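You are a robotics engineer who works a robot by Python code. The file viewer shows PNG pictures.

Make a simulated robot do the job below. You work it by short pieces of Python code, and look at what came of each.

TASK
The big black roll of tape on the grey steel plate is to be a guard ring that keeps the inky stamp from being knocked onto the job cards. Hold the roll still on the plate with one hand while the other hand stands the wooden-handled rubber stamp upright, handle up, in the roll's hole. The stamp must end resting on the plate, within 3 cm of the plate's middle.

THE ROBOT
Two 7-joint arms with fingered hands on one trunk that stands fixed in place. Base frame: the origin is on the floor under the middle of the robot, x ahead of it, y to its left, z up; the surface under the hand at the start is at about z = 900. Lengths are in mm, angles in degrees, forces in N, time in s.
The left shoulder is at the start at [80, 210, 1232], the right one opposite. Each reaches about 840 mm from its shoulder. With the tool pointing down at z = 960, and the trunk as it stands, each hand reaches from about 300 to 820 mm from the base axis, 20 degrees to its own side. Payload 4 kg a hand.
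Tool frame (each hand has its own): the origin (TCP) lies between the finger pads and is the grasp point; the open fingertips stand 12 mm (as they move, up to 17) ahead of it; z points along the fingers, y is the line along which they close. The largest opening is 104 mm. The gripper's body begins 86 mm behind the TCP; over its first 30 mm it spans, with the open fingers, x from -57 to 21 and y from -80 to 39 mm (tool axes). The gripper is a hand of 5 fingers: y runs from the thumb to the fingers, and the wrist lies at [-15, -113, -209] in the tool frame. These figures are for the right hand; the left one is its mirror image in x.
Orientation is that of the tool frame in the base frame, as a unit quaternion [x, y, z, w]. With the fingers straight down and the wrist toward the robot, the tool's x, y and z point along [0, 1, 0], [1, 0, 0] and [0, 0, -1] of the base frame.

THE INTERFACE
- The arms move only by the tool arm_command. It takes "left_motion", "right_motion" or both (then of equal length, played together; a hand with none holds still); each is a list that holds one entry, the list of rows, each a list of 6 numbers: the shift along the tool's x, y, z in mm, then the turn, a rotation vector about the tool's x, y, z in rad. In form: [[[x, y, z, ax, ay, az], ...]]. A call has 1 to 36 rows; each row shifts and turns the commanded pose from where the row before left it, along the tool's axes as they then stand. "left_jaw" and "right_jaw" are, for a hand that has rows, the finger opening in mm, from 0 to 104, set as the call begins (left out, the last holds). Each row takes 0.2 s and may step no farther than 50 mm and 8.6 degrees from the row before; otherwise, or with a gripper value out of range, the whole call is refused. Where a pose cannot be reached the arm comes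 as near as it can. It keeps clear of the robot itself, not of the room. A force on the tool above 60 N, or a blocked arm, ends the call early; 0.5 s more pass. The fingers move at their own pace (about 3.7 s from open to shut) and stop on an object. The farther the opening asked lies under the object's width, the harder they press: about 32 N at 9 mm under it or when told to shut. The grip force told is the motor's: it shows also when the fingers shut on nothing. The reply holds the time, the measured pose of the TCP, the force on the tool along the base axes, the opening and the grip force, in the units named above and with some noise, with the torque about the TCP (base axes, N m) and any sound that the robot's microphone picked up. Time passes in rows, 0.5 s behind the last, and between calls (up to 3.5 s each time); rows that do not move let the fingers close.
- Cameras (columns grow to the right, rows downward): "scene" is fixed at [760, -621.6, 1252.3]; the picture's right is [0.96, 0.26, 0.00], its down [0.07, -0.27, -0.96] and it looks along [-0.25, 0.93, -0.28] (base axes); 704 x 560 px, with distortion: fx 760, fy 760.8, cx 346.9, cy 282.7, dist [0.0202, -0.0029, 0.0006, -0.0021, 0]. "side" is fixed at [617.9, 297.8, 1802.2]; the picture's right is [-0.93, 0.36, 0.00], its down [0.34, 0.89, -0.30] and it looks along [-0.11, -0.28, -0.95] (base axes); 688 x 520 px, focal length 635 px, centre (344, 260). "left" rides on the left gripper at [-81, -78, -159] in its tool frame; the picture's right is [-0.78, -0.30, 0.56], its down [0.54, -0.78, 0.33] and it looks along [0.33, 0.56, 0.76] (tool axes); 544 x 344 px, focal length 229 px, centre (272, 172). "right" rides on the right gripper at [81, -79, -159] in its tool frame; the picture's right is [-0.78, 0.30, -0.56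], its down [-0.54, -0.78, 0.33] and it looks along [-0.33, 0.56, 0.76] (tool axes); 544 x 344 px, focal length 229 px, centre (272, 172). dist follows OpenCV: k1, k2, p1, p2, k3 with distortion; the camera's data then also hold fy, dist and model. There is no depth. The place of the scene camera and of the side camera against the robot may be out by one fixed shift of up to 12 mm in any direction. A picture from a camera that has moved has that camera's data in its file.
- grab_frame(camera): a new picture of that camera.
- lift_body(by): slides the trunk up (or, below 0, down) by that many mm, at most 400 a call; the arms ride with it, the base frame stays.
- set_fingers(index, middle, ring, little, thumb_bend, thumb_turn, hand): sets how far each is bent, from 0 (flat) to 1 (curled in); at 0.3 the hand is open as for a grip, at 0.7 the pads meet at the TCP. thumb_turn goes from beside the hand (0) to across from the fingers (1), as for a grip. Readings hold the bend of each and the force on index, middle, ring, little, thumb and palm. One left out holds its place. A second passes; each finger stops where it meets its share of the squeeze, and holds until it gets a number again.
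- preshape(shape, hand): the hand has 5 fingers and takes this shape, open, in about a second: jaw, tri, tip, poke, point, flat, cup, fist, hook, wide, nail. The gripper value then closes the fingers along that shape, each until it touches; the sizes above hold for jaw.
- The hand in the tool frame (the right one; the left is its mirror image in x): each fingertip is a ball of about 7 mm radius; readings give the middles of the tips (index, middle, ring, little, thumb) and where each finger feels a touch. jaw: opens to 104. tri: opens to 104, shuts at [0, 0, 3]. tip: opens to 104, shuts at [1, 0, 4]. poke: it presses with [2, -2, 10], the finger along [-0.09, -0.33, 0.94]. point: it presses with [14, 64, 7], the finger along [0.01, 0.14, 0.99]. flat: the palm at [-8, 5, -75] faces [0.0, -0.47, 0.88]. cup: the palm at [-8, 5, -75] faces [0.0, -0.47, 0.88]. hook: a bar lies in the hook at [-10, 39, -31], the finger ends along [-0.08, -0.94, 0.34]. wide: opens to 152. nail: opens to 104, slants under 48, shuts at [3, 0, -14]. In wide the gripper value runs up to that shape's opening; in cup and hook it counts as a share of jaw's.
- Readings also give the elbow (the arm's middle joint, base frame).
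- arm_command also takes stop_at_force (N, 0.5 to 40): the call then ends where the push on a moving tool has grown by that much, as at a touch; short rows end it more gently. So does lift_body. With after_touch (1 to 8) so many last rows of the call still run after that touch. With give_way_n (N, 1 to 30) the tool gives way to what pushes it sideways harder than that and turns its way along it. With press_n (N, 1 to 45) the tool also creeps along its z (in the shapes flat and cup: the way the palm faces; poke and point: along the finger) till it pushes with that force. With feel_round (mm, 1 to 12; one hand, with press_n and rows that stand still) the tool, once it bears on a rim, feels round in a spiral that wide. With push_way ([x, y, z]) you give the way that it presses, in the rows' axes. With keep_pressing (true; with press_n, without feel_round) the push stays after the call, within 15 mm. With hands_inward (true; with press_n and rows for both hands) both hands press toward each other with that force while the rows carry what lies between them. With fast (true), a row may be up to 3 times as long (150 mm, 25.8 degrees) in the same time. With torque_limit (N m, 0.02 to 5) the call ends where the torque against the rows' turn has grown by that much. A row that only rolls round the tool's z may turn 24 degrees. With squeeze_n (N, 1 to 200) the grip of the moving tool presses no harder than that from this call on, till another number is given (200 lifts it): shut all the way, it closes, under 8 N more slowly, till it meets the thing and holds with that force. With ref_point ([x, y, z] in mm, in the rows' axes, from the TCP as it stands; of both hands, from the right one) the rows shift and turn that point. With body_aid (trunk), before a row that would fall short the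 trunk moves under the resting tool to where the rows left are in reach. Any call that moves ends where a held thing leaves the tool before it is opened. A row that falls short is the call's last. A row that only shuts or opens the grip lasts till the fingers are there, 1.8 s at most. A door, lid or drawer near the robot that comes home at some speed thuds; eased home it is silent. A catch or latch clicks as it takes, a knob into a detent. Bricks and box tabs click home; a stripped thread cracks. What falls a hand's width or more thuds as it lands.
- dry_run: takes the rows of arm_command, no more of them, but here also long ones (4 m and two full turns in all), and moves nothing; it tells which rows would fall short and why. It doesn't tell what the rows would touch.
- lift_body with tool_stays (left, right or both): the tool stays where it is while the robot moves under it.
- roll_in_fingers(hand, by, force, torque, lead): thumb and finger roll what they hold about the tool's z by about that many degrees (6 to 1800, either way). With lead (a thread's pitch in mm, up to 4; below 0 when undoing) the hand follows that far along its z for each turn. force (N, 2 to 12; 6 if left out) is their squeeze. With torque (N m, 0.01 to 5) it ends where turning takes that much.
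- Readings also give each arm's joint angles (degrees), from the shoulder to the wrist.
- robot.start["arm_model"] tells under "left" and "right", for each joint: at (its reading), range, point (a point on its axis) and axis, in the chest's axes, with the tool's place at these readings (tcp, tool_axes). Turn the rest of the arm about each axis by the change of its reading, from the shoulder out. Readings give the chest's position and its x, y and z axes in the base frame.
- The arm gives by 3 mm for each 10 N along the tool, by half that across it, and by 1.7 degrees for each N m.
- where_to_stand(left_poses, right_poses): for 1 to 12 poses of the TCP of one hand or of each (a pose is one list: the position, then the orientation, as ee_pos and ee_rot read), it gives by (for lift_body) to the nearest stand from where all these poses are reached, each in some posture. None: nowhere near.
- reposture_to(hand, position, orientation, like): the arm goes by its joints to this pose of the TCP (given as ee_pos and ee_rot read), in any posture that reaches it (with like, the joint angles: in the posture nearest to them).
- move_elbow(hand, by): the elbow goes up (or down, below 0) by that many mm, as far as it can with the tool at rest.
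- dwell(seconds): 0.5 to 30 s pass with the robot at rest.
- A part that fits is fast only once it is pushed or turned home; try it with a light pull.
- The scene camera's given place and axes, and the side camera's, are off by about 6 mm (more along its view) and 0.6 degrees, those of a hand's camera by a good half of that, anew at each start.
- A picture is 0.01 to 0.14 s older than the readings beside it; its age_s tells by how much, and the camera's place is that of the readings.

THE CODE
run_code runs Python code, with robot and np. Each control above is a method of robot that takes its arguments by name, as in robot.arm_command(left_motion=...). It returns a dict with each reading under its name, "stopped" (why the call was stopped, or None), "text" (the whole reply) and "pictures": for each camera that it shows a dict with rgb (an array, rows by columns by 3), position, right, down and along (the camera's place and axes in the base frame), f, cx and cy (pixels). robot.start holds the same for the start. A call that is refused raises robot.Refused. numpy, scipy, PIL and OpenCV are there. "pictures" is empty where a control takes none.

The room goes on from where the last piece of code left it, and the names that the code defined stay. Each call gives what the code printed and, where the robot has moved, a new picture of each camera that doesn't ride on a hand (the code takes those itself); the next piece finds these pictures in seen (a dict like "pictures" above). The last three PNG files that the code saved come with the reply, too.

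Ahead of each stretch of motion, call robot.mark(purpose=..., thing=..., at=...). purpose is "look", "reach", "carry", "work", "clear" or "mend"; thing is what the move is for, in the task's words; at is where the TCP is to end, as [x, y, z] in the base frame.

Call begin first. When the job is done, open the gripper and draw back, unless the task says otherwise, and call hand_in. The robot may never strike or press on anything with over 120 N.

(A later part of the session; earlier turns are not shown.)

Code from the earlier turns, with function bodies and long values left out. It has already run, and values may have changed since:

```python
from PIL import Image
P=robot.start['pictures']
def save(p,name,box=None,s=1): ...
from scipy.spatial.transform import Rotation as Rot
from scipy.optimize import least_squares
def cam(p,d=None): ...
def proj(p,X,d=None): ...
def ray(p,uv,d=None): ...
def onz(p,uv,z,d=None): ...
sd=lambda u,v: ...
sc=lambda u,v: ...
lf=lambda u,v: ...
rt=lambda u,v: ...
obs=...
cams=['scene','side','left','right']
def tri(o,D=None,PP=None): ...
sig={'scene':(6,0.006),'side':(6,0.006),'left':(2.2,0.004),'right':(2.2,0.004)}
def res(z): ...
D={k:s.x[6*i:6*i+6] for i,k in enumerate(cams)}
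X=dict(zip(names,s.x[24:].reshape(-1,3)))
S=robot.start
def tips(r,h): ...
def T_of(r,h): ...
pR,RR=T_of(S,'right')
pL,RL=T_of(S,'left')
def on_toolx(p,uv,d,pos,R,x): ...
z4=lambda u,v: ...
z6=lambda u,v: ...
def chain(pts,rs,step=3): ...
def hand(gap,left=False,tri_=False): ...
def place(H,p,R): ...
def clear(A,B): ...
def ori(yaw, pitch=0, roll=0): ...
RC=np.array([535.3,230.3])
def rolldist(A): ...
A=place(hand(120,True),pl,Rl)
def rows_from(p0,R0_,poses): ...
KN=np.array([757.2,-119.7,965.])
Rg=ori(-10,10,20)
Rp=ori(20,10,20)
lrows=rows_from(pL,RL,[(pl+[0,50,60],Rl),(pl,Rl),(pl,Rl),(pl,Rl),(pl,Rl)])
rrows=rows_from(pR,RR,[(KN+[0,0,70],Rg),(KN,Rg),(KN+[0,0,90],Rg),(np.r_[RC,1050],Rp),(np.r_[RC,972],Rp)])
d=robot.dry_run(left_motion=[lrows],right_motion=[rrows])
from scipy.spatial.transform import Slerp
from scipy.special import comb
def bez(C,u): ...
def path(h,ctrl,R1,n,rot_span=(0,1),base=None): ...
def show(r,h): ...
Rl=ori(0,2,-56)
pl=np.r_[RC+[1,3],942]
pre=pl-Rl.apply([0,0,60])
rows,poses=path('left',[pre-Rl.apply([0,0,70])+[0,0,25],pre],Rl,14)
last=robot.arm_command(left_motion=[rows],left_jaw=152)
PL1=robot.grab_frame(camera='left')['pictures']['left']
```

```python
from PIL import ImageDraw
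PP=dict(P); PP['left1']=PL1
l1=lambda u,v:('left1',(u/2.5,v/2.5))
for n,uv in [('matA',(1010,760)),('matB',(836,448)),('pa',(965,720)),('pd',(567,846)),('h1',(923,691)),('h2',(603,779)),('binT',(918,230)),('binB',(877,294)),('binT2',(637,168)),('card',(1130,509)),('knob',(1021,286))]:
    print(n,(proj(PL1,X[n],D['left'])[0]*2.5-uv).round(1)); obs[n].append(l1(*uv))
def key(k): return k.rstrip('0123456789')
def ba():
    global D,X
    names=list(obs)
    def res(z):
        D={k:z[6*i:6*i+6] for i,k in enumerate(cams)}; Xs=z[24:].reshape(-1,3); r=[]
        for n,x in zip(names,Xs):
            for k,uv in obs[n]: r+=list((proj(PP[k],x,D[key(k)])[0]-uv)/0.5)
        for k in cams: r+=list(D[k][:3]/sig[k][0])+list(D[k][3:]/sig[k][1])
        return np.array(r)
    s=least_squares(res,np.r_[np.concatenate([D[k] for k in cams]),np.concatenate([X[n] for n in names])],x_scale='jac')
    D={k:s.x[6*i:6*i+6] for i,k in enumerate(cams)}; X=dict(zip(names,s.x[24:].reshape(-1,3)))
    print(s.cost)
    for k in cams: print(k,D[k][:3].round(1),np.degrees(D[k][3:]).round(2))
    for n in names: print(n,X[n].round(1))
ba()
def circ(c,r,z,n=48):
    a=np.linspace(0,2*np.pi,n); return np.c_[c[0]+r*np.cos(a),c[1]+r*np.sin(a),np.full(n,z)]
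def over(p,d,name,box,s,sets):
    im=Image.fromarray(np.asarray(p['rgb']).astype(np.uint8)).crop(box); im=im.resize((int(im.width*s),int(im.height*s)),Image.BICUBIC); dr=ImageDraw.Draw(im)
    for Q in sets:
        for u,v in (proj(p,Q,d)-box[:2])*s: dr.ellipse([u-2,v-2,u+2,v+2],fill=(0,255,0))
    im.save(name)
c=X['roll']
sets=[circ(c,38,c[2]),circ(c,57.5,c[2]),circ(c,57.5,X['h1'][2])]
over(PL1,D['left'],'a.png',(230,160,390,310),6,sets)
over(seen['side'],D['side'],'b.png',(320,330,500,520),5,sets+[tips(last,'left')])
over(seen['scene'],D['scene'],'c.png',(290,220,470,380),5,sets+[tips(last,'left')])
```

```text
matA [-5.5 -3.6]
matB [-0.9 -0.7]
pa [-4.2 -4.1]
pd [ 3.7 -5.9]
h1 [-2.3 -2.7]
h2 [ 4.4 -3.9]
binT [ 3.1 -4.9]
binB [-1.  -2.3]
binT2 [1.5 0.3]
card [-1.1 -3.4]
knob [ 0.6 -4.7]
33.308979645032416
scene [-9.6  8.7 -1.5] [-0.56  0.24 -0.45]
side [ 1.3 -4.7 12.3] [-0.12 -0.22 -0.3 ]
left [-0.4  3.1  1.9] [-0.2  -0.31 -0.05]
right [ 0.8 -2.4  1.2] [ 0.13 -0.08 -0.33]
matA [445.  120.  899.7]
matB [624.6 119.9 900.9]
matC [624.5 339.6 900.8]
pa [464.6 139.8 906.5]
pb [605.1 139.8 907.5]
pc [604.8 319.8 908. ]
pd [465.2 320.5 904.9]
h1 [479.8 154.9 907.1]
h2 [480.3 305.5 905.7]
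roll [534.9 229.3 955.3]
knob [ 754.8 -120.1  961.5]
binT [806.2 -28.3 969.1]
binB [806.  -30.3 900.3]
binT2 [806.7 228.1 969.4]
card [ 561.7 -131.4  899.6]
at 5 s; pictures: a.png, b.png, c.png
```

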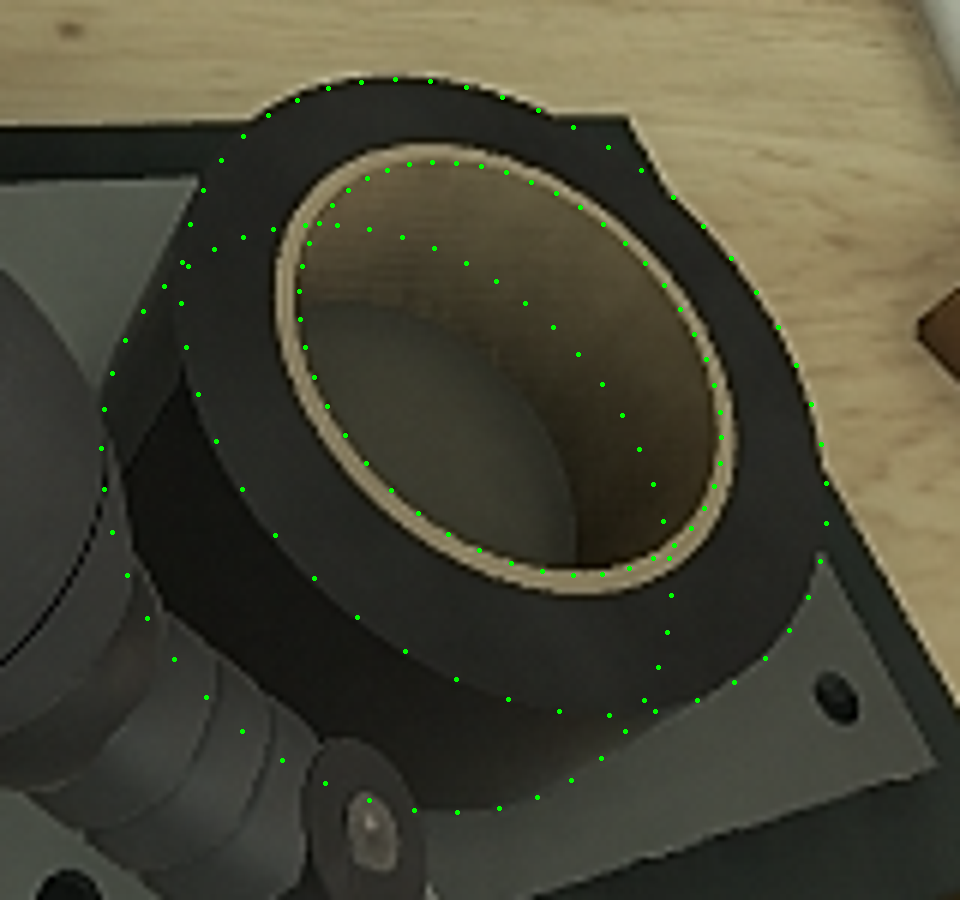

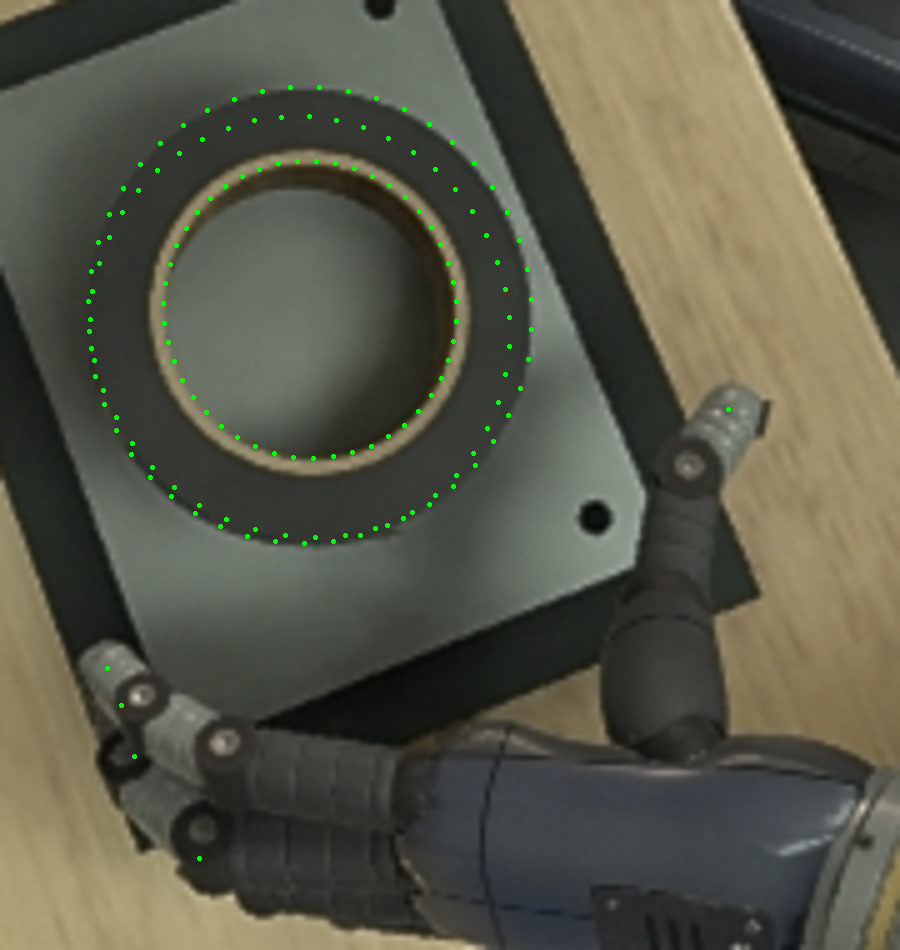

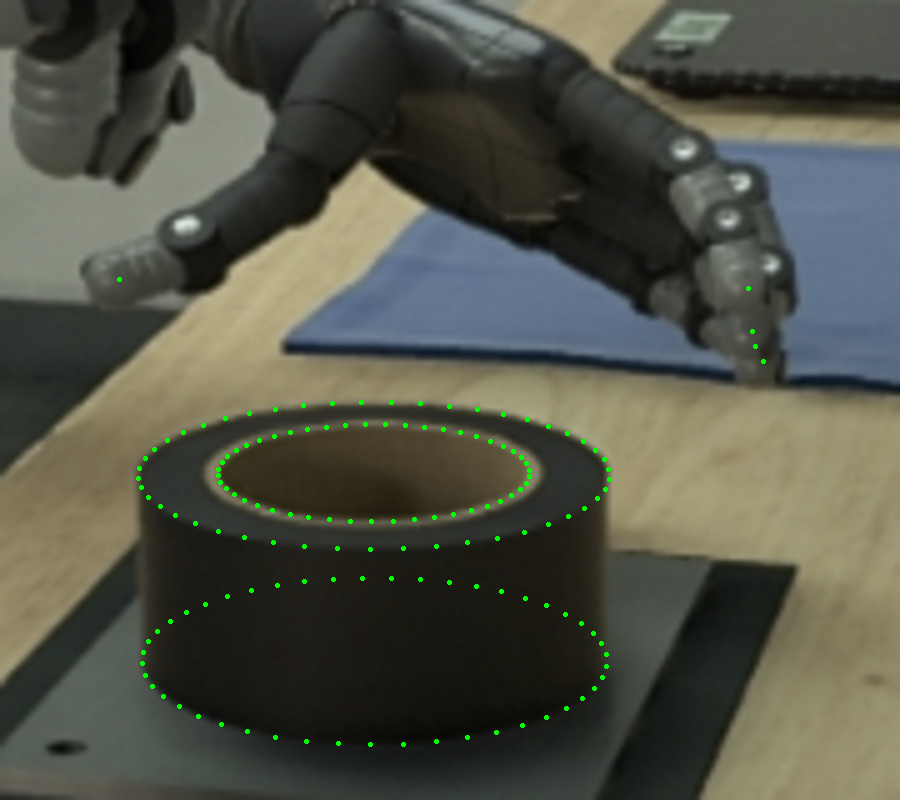

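```python
RC=np.array([535.0,229.8])
pl=np.array([535.5,231.5,943.])
robot.mark(purpose='reach',thing='roll of tape',at=[float(x) for x in pl])
rows,poses=path('left',[pl],Rl,7)
last=robot.arm_command(left_motion=[rows],left_jaw=138); show(last,'left')
print(tips(last,'left').round(1))
PL2=robot.grab_frame(camera='left')['pictures']['left']
sets=[circ(c,38,c[2]),circ(c,57.5,c[2])]
over(PL2,D['left'],'a.png',(180,90,400,330),4,sets)
g=lambda k: robot.grab_frame(camera=k)['pictures'][k]
over(g('side'),D['side'],'b.png',(310,330,490,510),5,sets+[tips(last,'left')])
over(g('scene'),D['scene'],'c.png',(280,230,460,390),5,sets+[tips(last,'left')])
```

```text
stopped None t 6.6
  left ee_pos [535.0, 231.4, 944.4]
  left ee_rot [0.619, 0.629, -0.32, 0.344]
  left force [-0.2, -0.5, 0.3]
  left moment [0.02, 0.0, 0.0]
  left finger_gap 138.5
  left finger_force 0.1
  left shape wide
  left bend [0.2, 0.2, 0.18, 0.08, 0.0, 1.0]
  left finger forces [0.1, 0.0, 0.1, 0.0, 0.1, 0.0]
  left fingertips [[-6.1, 74.6, -7.3], [11.0, 75.5, -7.5], [29.0, 75.4, -11.3], [44.3, 72.4, -31.2], [0.2, -77.1, -9.0]]
  left joint angles [59.6, 28.7, -41.6, 81.4, 76.5, -72.4, 1.2]
  left elbow [134.5, 329.2, 961.2]
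  * left joints allow a turn about the tool's z of [90.0, -150.0]
[[609.3 236.2 955.3]
 [610.2 245.9 941.2]
 [610.  259.1 928.4]
 [606.4 284.1 926.8]
 [457.6 236.8 947.5]]
at 7 s; pictures: scene, side, a.png, b.png, c.png
```

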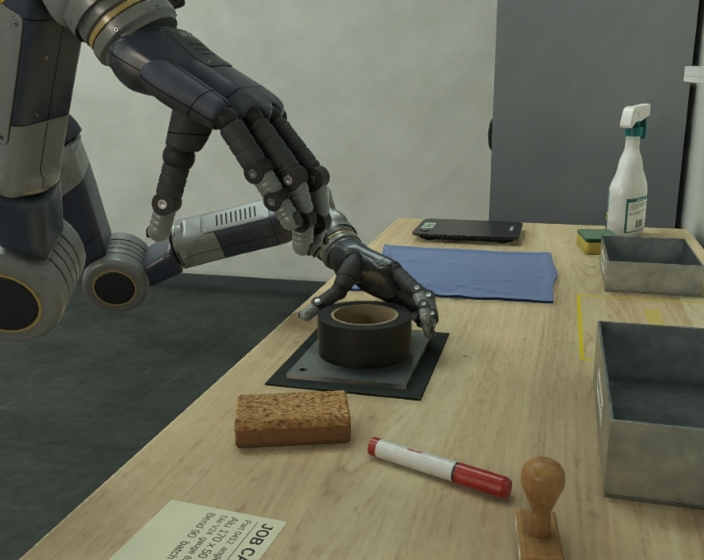

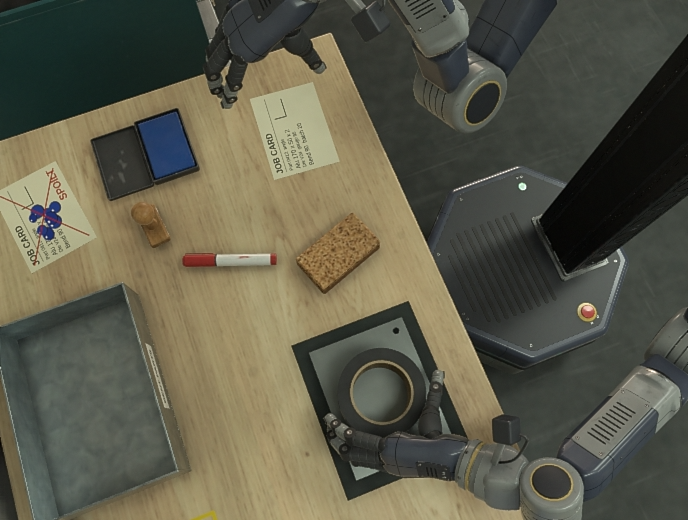

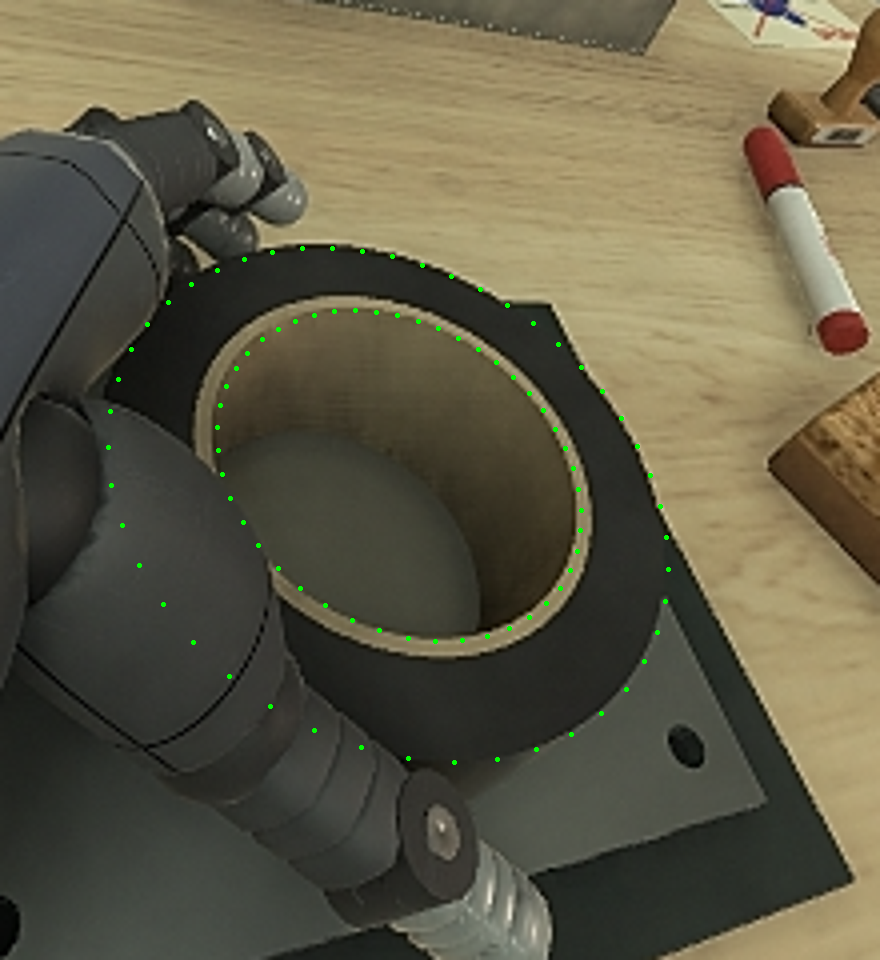

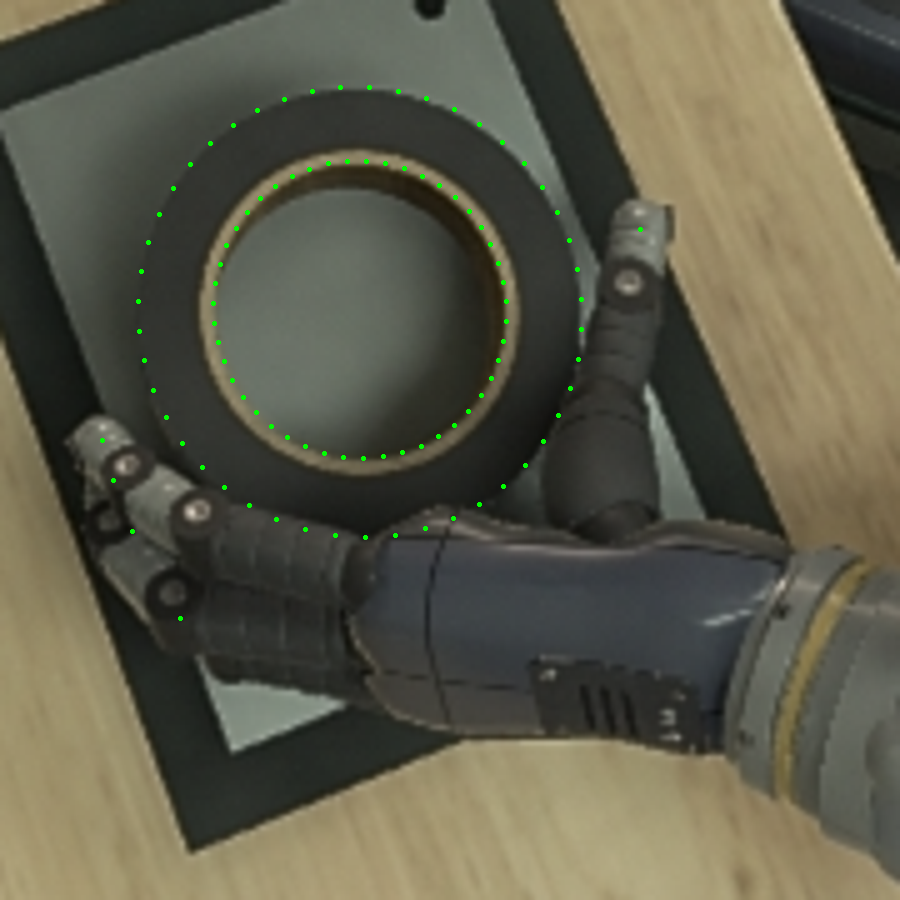

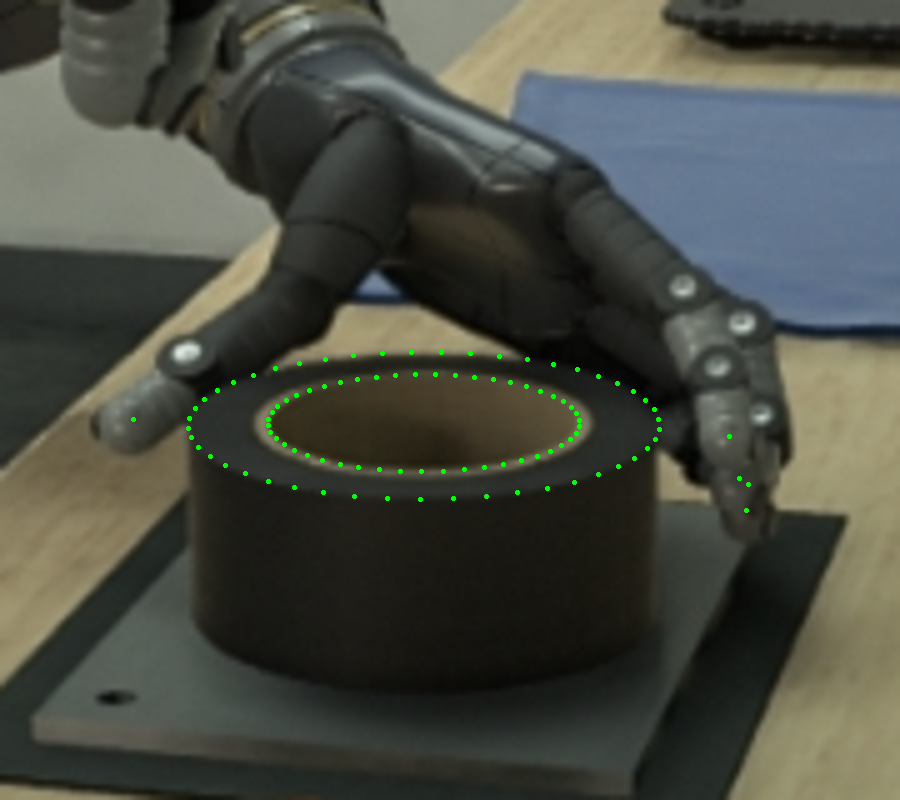

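```python
robot.mark(purpose='work',thing='roll of tape',at=[float(x) for x in pl])
last=robot.arm_command(left_motion=[[[0.]*6]*7],left_jaw=104,squeeze_n=8); show(last,'left')
print(tips(last,'left').round(1))
PL2=g('left')
over(PL2,D['left'],'a.png',(180,90,400,330),4,sets)
over(g('side'),D['side'],'b.png',(310,330,490,510),5,sets+[tips(last,'left')])
over(g('scene'),D['scene'],'c.png',(280,230,460,390),5,sets+[tips(last,'left')])
```

```text
stopped stopped in row 3 (left hand): the held thing left the tool; the commanded pose is now the measured one t 7.7
  left ee_pos [534.6, 231.1, 944.4]
  left ee_rot [0.619, 0.629, -0.32, 0.344]
  left force [-0.2, -0.1, -0.2]
  left moment [0.0, -0.06, 0.02]
  left finger_gap 120.4
  left finger_force 0.1
  left shape wide
  left bend [0.26, 0.26, 0.29, 0.3, 0.05, 1.0]
  left finger forces [0.3, 0.0, 0.0, 0.0, 0.0, 0.0]
  left fingertips [[-6.2, 65.9, -0.7], [11.5, 65.4, -0.8], [28.5, 61.3, -0.9], [43.1, 57.9, -20.3], [0.3, -69.5, -3.0]]
  left joint angles [59.7, 28.6, -41.6, 81.6, 76.4, -72.4, 1.2]
  left elbow [132.2, 328.2, 959.5]
  * left_mean force [0.45, 0.25, 0.57]
  * left_touch [[-5.1, 54.9, -13.0], None, None, None, None]
  * right_mean force [-0.01, 0.01, 0.23]
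  * left joints allow a turn about the tool's z of [90.0, -150.0]
  * stopped in row 3 (left hand) the held thing left the tool; the commanded pose is now the measured one
[[600.4 230.1 951.5]
 [600.  240.  936.8]
 [595.9 249.5 922.7]
 [591.9 273.7 921.3]
 [465.  231.8 944.2]]
at 8 s; pictures: scene, side, a.png, b.png, c.png
```

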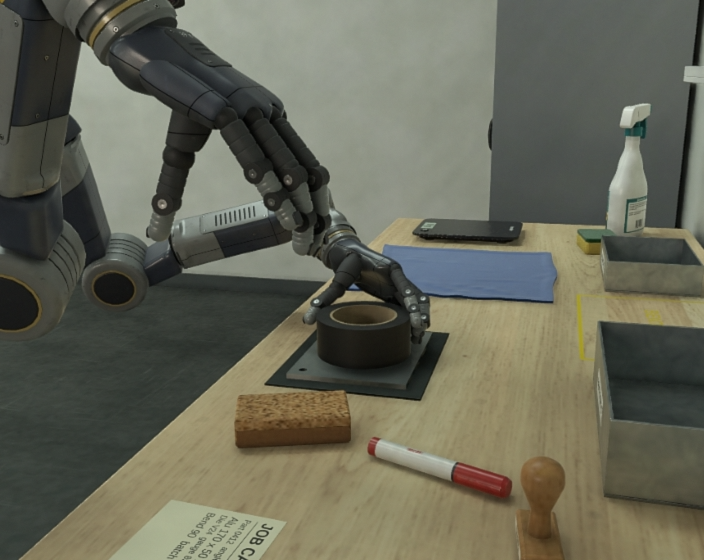

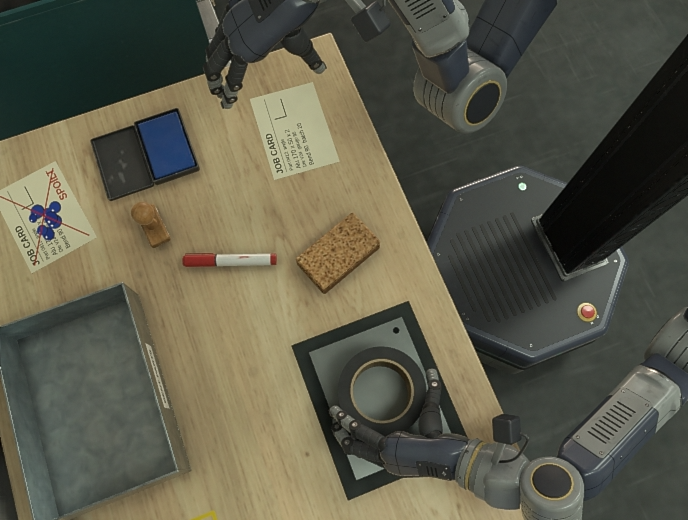

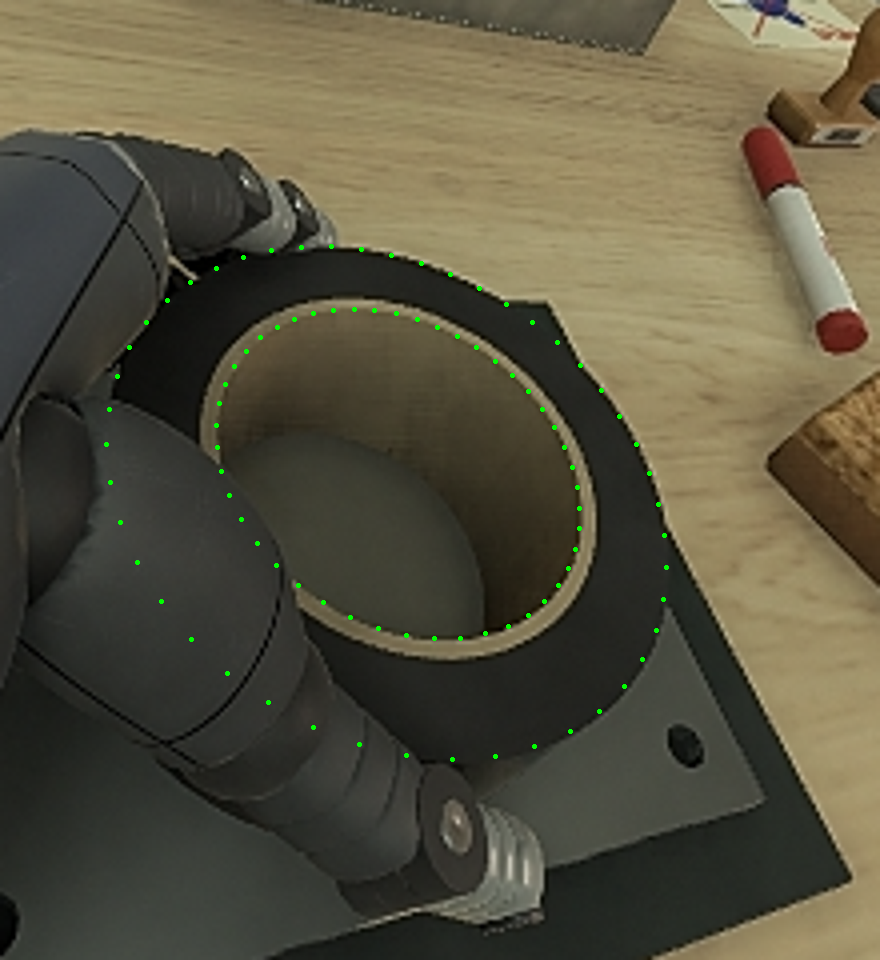

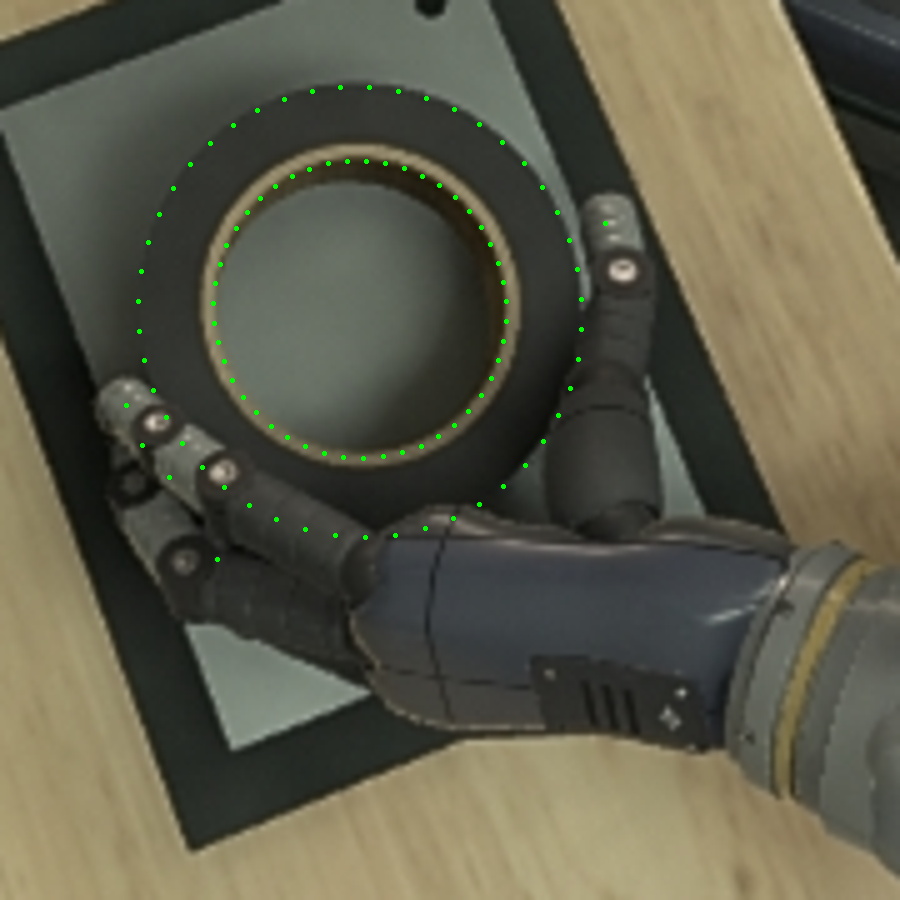

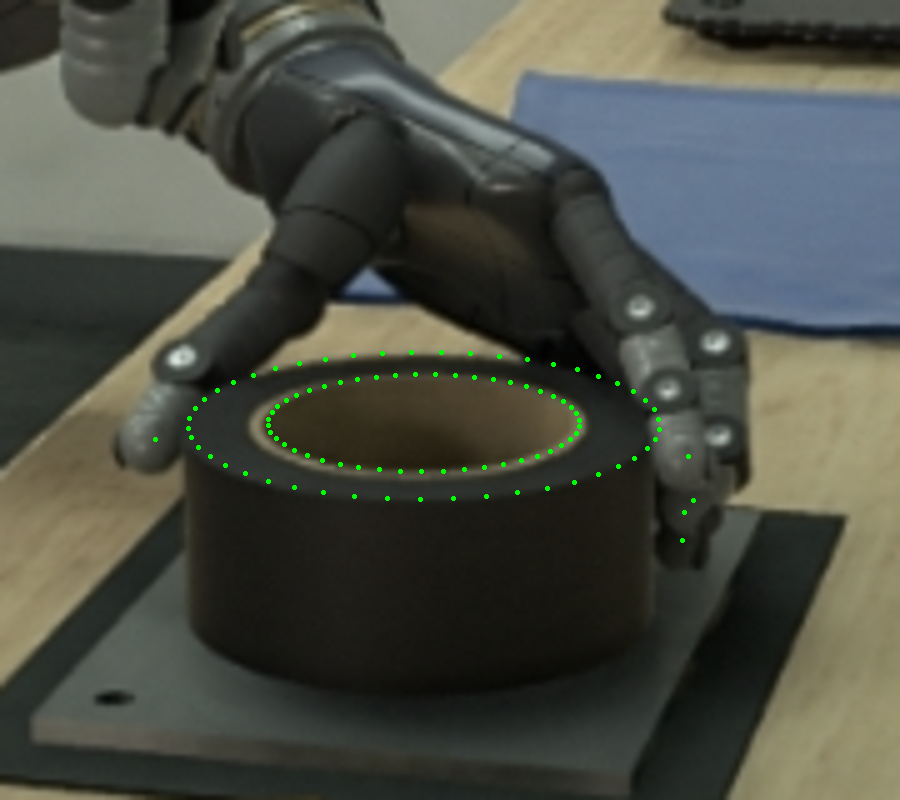

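```python
robot.mark(purpose='work',thing='roll of tape',at=[float(x) for x in last['left_ee_pos']])
last=robot.arm_command(left_motion=[[[0.]*6]*7],left_jaw=104,squeeze_n=6); show(last,'left')
print(tips(last,'left').round(1))
PL2=g('left')
over(PL2,D['left'],'a.png',(180,90,400,330),4,sets)
over(g('side'),D['side'],'b.png',(310,330,490,510),5,sets+[tips(last,'left')])
over(g('scene'),D['scene'],'c.png',(280,230,460,390),5,sets+[tips(last,'left')])
```

```text
stopped None t 9.3
  left ee_pos [534.1, 231.4, 944.5]
  left ee_rot [0.62, 0.628, -0.319, 0.346]
  left force [0.5, 0.2, 1.3]
  left moment [-0.04, -0.17, 0.03]
  left finger_gap 108.7
  left finger_force 6.3
  left shape wide
  left bend [0.26, 0.28, 0.3, 0.32, 0.24, 0.97]
  left finger forces [6.5, 1.0, 1.1, 0.0, 8.6, 0.0]
  left fingertips [[-7.1, 65.0, 0.4], [11.0, 61.6, 1.8], [28.0, 59.4, 0.7], [42.8, 56.0, -18.8], [0.8, -63.1, -0.7]]
  left joint angles [59.7, 28.5, -41.5, 81.6, 76.6, -72.3, 0.9]
  left elbow [132.2, 328.2, 959.5]
  * left_mean force [0.35, 0.54, 0.84]
  * left_touch [[-7.1, 57.7, -9.1], [10.9, 55.9, 3.0], [27.3, 53.4, 1.3], None, [-1.3, -48.8, -22.4]]
  * right_mean force [0.11, -0.02, 0.2]
  * left joints allow a turn about the tool's z of [90.0, -150.0]
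[[599.  228.9 952. ]
 [595.8 237.8 936.1]
 [593.7 248.1 922.6]
 [589.7 272.4 921. ]
 [471.  230.7 942.4]]
at 9 s; pictures: scene, side, a.png, b.png, c.png
```

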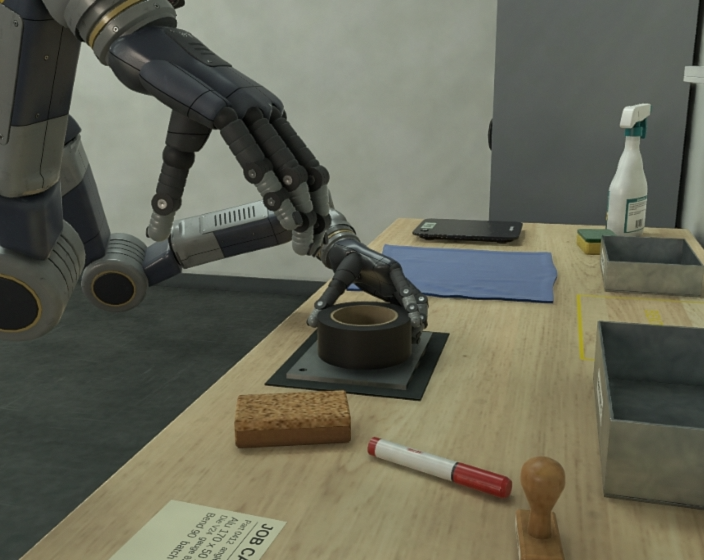

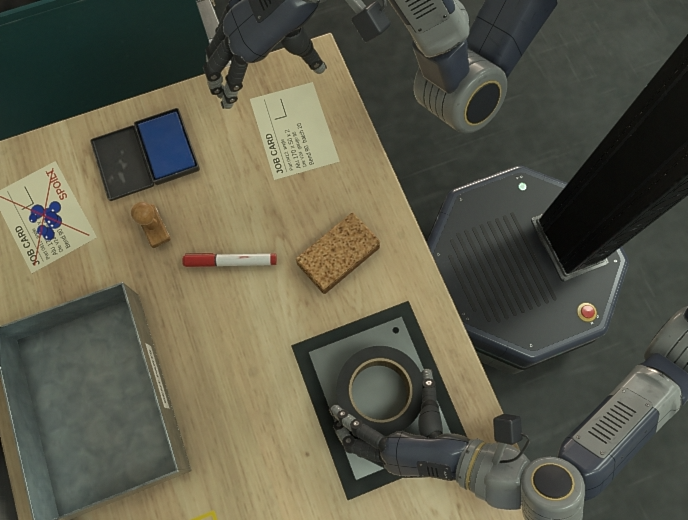

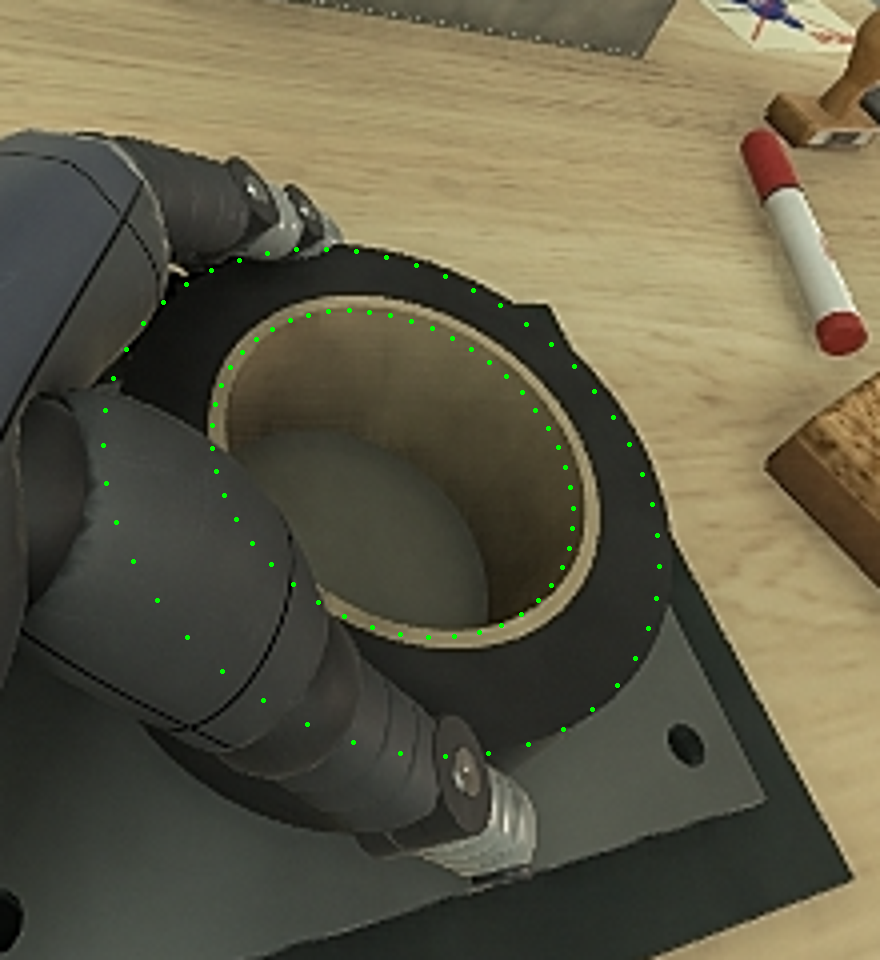

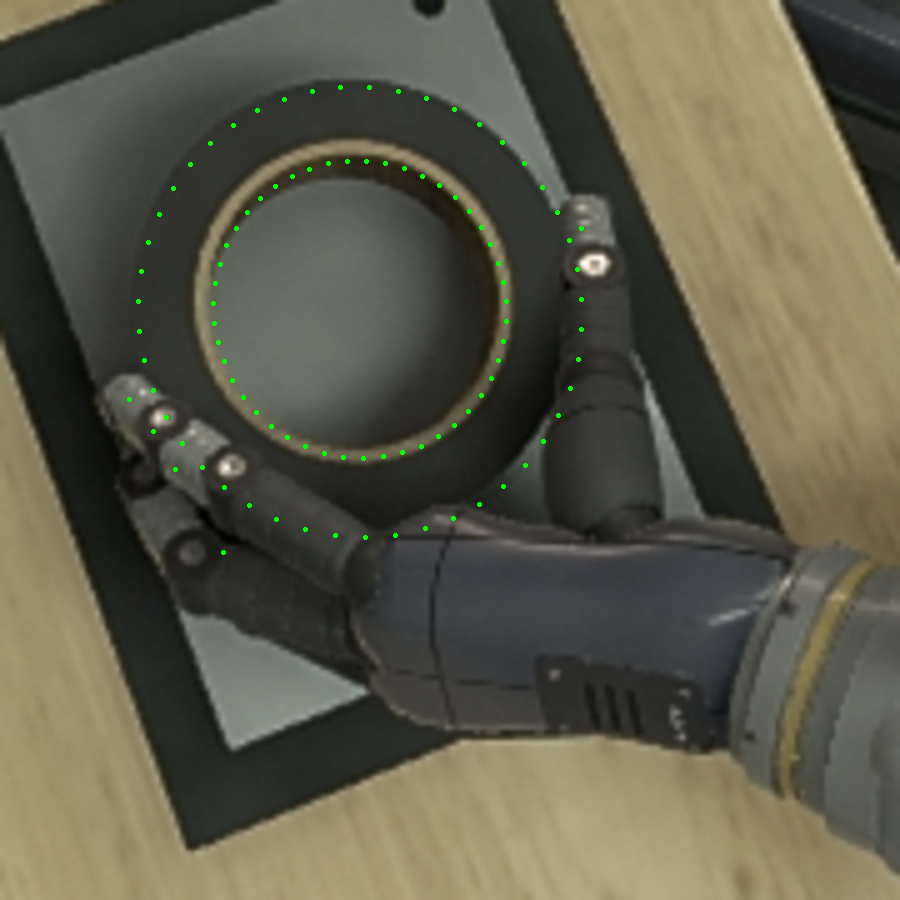

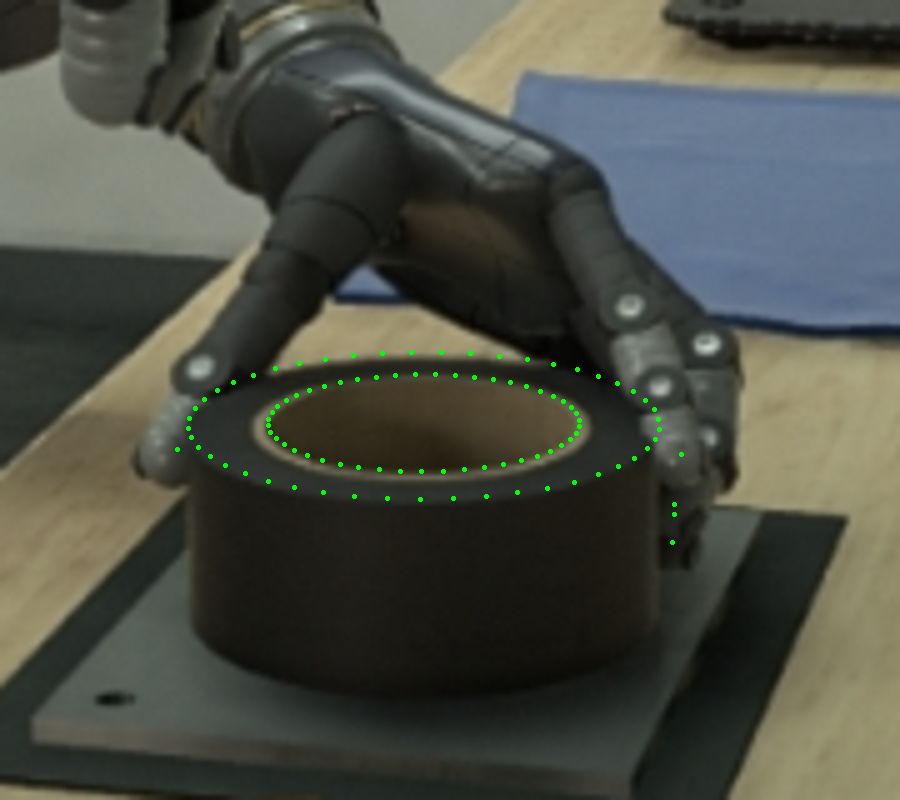

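```python
pLh,RLh=T_of(last,'left')
s5=lambda u,v:('side',(u/5+310,v/5+330)); c5=lambda u,v:('scene',(u/5+280,v/5+230))
for n,o in [('PIP',[s5(231,466),c5(630,305)]),('DIP',[s5(161,417),c5(660,385)]),('thIP',[s5(594,264),c5(200,367)]),('MCP',[s5(362,570),c5(575,178)]),('roll',[s5(353,301),c5(422,427)])]:
    x=tri(o,D); print(n,x.round(1),RLh.inv().apply(x-pLh).round(0))
RC=np.array([535.6,226.8])
KN=np.array([755.5,-120.,963.])
robot.mark(purpose='reach',thing='rubber stamp',at=[float(x) for x in KN])
last=robot.preshape(shape='tri',hand='right'); show(last,'right'); print(last['left_finger forces'])
A=place(hand(116,True),pLh,RLh)
for a in (10,20,30,45,60):
  for pi,ro in ((10,0),(15,0),(20,0),(10,15),(15,10),(15,20)):
    Rr=ori(a,pi,ro); pr=np.r_[RC,970]-Rr.apply([-2,0,2])
    B=place(hand(48,False,True),pr,Rr)
    print('    ',a,pi,ro,[(float(c[0]),c[1],c[2]) for c in clear(A,B)],clear({'c':A['cam']},{'c':B['cam']})[0][0],{k:float(v) for k,v in rolldist(B).items()})
save(g('scene'),'a.png',(120,0,420,280),3)
```

```text
PIP [581.4 255.2 980.8] [-16.  49. -38.]
DIP [592.7 236.9 966.6] [-15.  59. -15.]
thIP [474.4 241.3 961. ] [ -9. -59. -20.]
MCP [ 561.   289.7 1003. ] [-16.  30. -80.]
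roll [535.5 226.9 954.6] [-11.   2.  -2.]
stopped None t 10.2
  right ee_pos [536.4, -140.4, 1134.4]
  right ee_rot [0.707, 0.707, -0.001, -0.001]
  right force [0.1, 0.5, 0.7]
  right moment [0.01, 0.0, -0.04]
  right finger_gap 102.2
  right finger_force 0.0
  right shape tri
  right bend [0.31, 0.3, 0.92, 0.92, 0.3, 0.97]
  right finger forces [0.1, 0.2, 0.0, 0.0, 0.0, 0.0]
  right fingertips [[7.8, 58.3, 2.8], [-9.7, 59.5, 3.9], [-24.1, -6.9, -49.6], [-35.8, -9.9, -54.5], [0.8, -57.7, 1.8]]
  right joint angles [-27.6, 62.4, 23.6, 98.3, -29.3, -115.3, -13.9]
  right elbow [304.5, -83.5, 1074.3]
  * left_touch [[-6.4, 57.1, -7.6], [10.7, 55.7, 2.9], [26.9, 53.9, 1.0], None, [-0.9, -49.4, -22.0]]
[7.0, 0.8, 1.1, 0.1, 8.9, 0.0]
     10 10 0 [(-0.2, 'cam', 'cam'), (6.4, 'index', 'index')] -0.2 {'thumb': 5.4, 'index': 13.8, 'middle': 12.8, 'palm': 91.8}
     10 15 0 [(7.5, 'index', 'index'), (8.9, 'cam', 'cam')] 8.9 {'thumb': 3.8, 'index': 16.5, 'middle': 15.5, 'palm': 91.7}
     10 20 0 [(8.8, 'index', 'index'), (17.6, 'index', 'middle')] 20.1 {'thumb': 2.8, 'index': 19.2, 'middle': 18.2, 'palm': 90.8}
     10 10 15 [(7.5, 'index', 'index'), (14.1, 'index', 'middle')] 36.4 {'thumb': 6.0, 'index': 15.8, 'middle': 10.4, 'palm': 78.1}
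     10 15 10 [(8.6, 'index', 'index'), (15.9, 'index', 'middle')] 26.3 {'thumb': 4.0, 'index': 17.8, 'middle': 13.8, 'palm': 83.0}
     10 15 20 [(9.7, 'index', 'index'), (15.5, 'index', 'middle')] 49.6 {'thumb': 4.5, 'index': 18.9, 'middle': 12.0, 'palm': 72.8}
     20 10 0 [(5.8, 'index', 'index'), (10.5, 'index', 'middle')] 22.7 {'thumb': 5.4, 'index': 13.8, 'middle': 12.8, 'palm': 91.8}
     20 15 0 [(6.6, 'index', 'index'), (12.2, 'index', 'middle')] 32.4 {'thumb': 3.8, 'index': 16.5, 'middle': 15.5, 'palm': 91.7}
     20 20 0 [(7.7, 'index', 'index'), (13.8, 'index', 'middle')] 43.4 {'thumb': 2.8, 'index': 19.2, 'middle': 18.2, 'palm': 90.8}
     20 10 15 [(6.4, 'index', 'index'), (10.0, 'index', 'middle')] 55.9 {'thumb': 6.0, 'index': 15.8, 'middle': 10.4, 'palm': 78.1}
     20 15 10 [(7.3, 'index', 'index'), (12.0, 'index', 'middle')] 48.6 {'thumb': 4.0, 'index': 17.8, 'middle': 13.8, 'palm': 83.0}
     20 15 20 [(8.1, 'index', 'index'), (11.5, 'index', 'middle')] 70.1 {'thumb': 4.5, 'index': 18.9, 'middle': 12.0, 'palm': 72.8}
     30 10 0 [(6.3, 'index', 'index'), (6.9, 'index', 'middle')] 45.4 {'thumb': 5.4, 'index': 13.8, 'middle': 12.8, 'palm': 91.8}
     30 15 0 [(6.8, 'index', 'index'), (8.9, 'index', 'middle')] 55.7 {'thumb': 3.8, 'index': 16.5, 'middle': 15.5, 'palm': 91.7}
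     30 20 0 [(7.7, 'index', 'index'), (10.7, 'index', 'middle')] 66.7 {'thumb': 2.8, 'index': 19.2, 'middle': 18.2, 'palm': 90.8}
     30 10 15 [(6.4, 'index', 'index'), (6.4, 'index', 'middle')] 74.9 {'thumb': 6.0, 'index': 15.8, 'middle': 10.4, 'palm': 78.1}
     30 15 10 [(7.1, 'index', 'index'), (8.6, 'index', 'middle')] 70.4 {'thumb': 4.0, 'index': 17.8, 'middle': 13.8, 'palm': 83.0}
     30 15 20 [(7.4, 'index', 'index'), (8.2, 'index', 'middle')] 89.7 {'thumb': 4.5, 'index': 18.9, 'middle': 12.0, 'palm': 72.8}
     45 10 0 [(2.7, 'index', 'middle'), (9.0, 'index', 'index')] 78.2 {'thumb': 5.4, 'index': 13.8, 'middle': 12.8, 'palm': 91.8}
     45 15 0 [(5.3, 'index', 'middle'), (9.5, 'index', 'index')] 89.1 {'thumb': 3.8, 'index': 16.5, 'middle': 15.5, 'palm': 91.7}
     45 20 0 [(7.4, 'index', 'middle'), (10.0, 'index', 'index')] 100.2 {'thumb': 2.8, 'index': 19.2, 'middle': 18.2, 'palm': 90.8}
     45 10 15 [(1.8, 'index', 'middle'), (8.6, 'index', 'index')] 102.1 {'thumb': 6.0, 'index': 15.8, 'middle': 10.4, 'palm': 78.1}
     45 15 10 [(4.8, 'index', 'middle'), (9.1, 'index', 'index')] 101.0 {'thumb': 4.0, 'index': 17.8, 'middle': 13.8, 'palm': 83.0}
     45 15 20 [(3.9, 'index', 'middle'), (8.8, 'index', 'index')] 117.5 {'thumb': 4.5, 'index': 18.9, 'middle': 12.0, 'palm': 72.8}
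     60 10 0 [(0.3, 'index', 'middle'), (13.8, 'index', 'index')] 108.7 {'thumb': 5.4, 'index': 13.8, 'middle': 12.8, 'palm': 91.8}
     60 15 0 [(3.3, 'index', 'middle'), (14.4, 'index', 'index')] 120.2 {'thumb': 3.8, 'index': 16.5, 'middle': 15.5, 'palm': 91.7}
     60 20 0 [(6.0, 'index', 'middle'), (14.7, 'index', 'index')] 131.6 {'thumb': 2.8, 'index': 19.2, 'middle': 18.2, 'palm': 90.8}
     60 10 15 [(-1.6, 'index', 'middle'), (12.2, 'index', 'index')] 127.3 {'thumb': 6.0, 'index': 15.8, 'middle': 10.4, 'palm': 78.1}
     60 15 10 [(2.1, 'index', 'middle'), (13.4, 'index', 'index')] 129.3 {'thumb': 4.0, 'index': 17.8, 'middle': 13.8, 'palm': 83.0}
     60 15 20 [(0.7, 'index', 'middle'), (12.5, 'index', 'index')] 142.6 {'thumb': 4.5, 'index': 18.9, 'middle': 12.0, 'palm': 72.8}
at 10 s; pictures: scene, side, a.png
```

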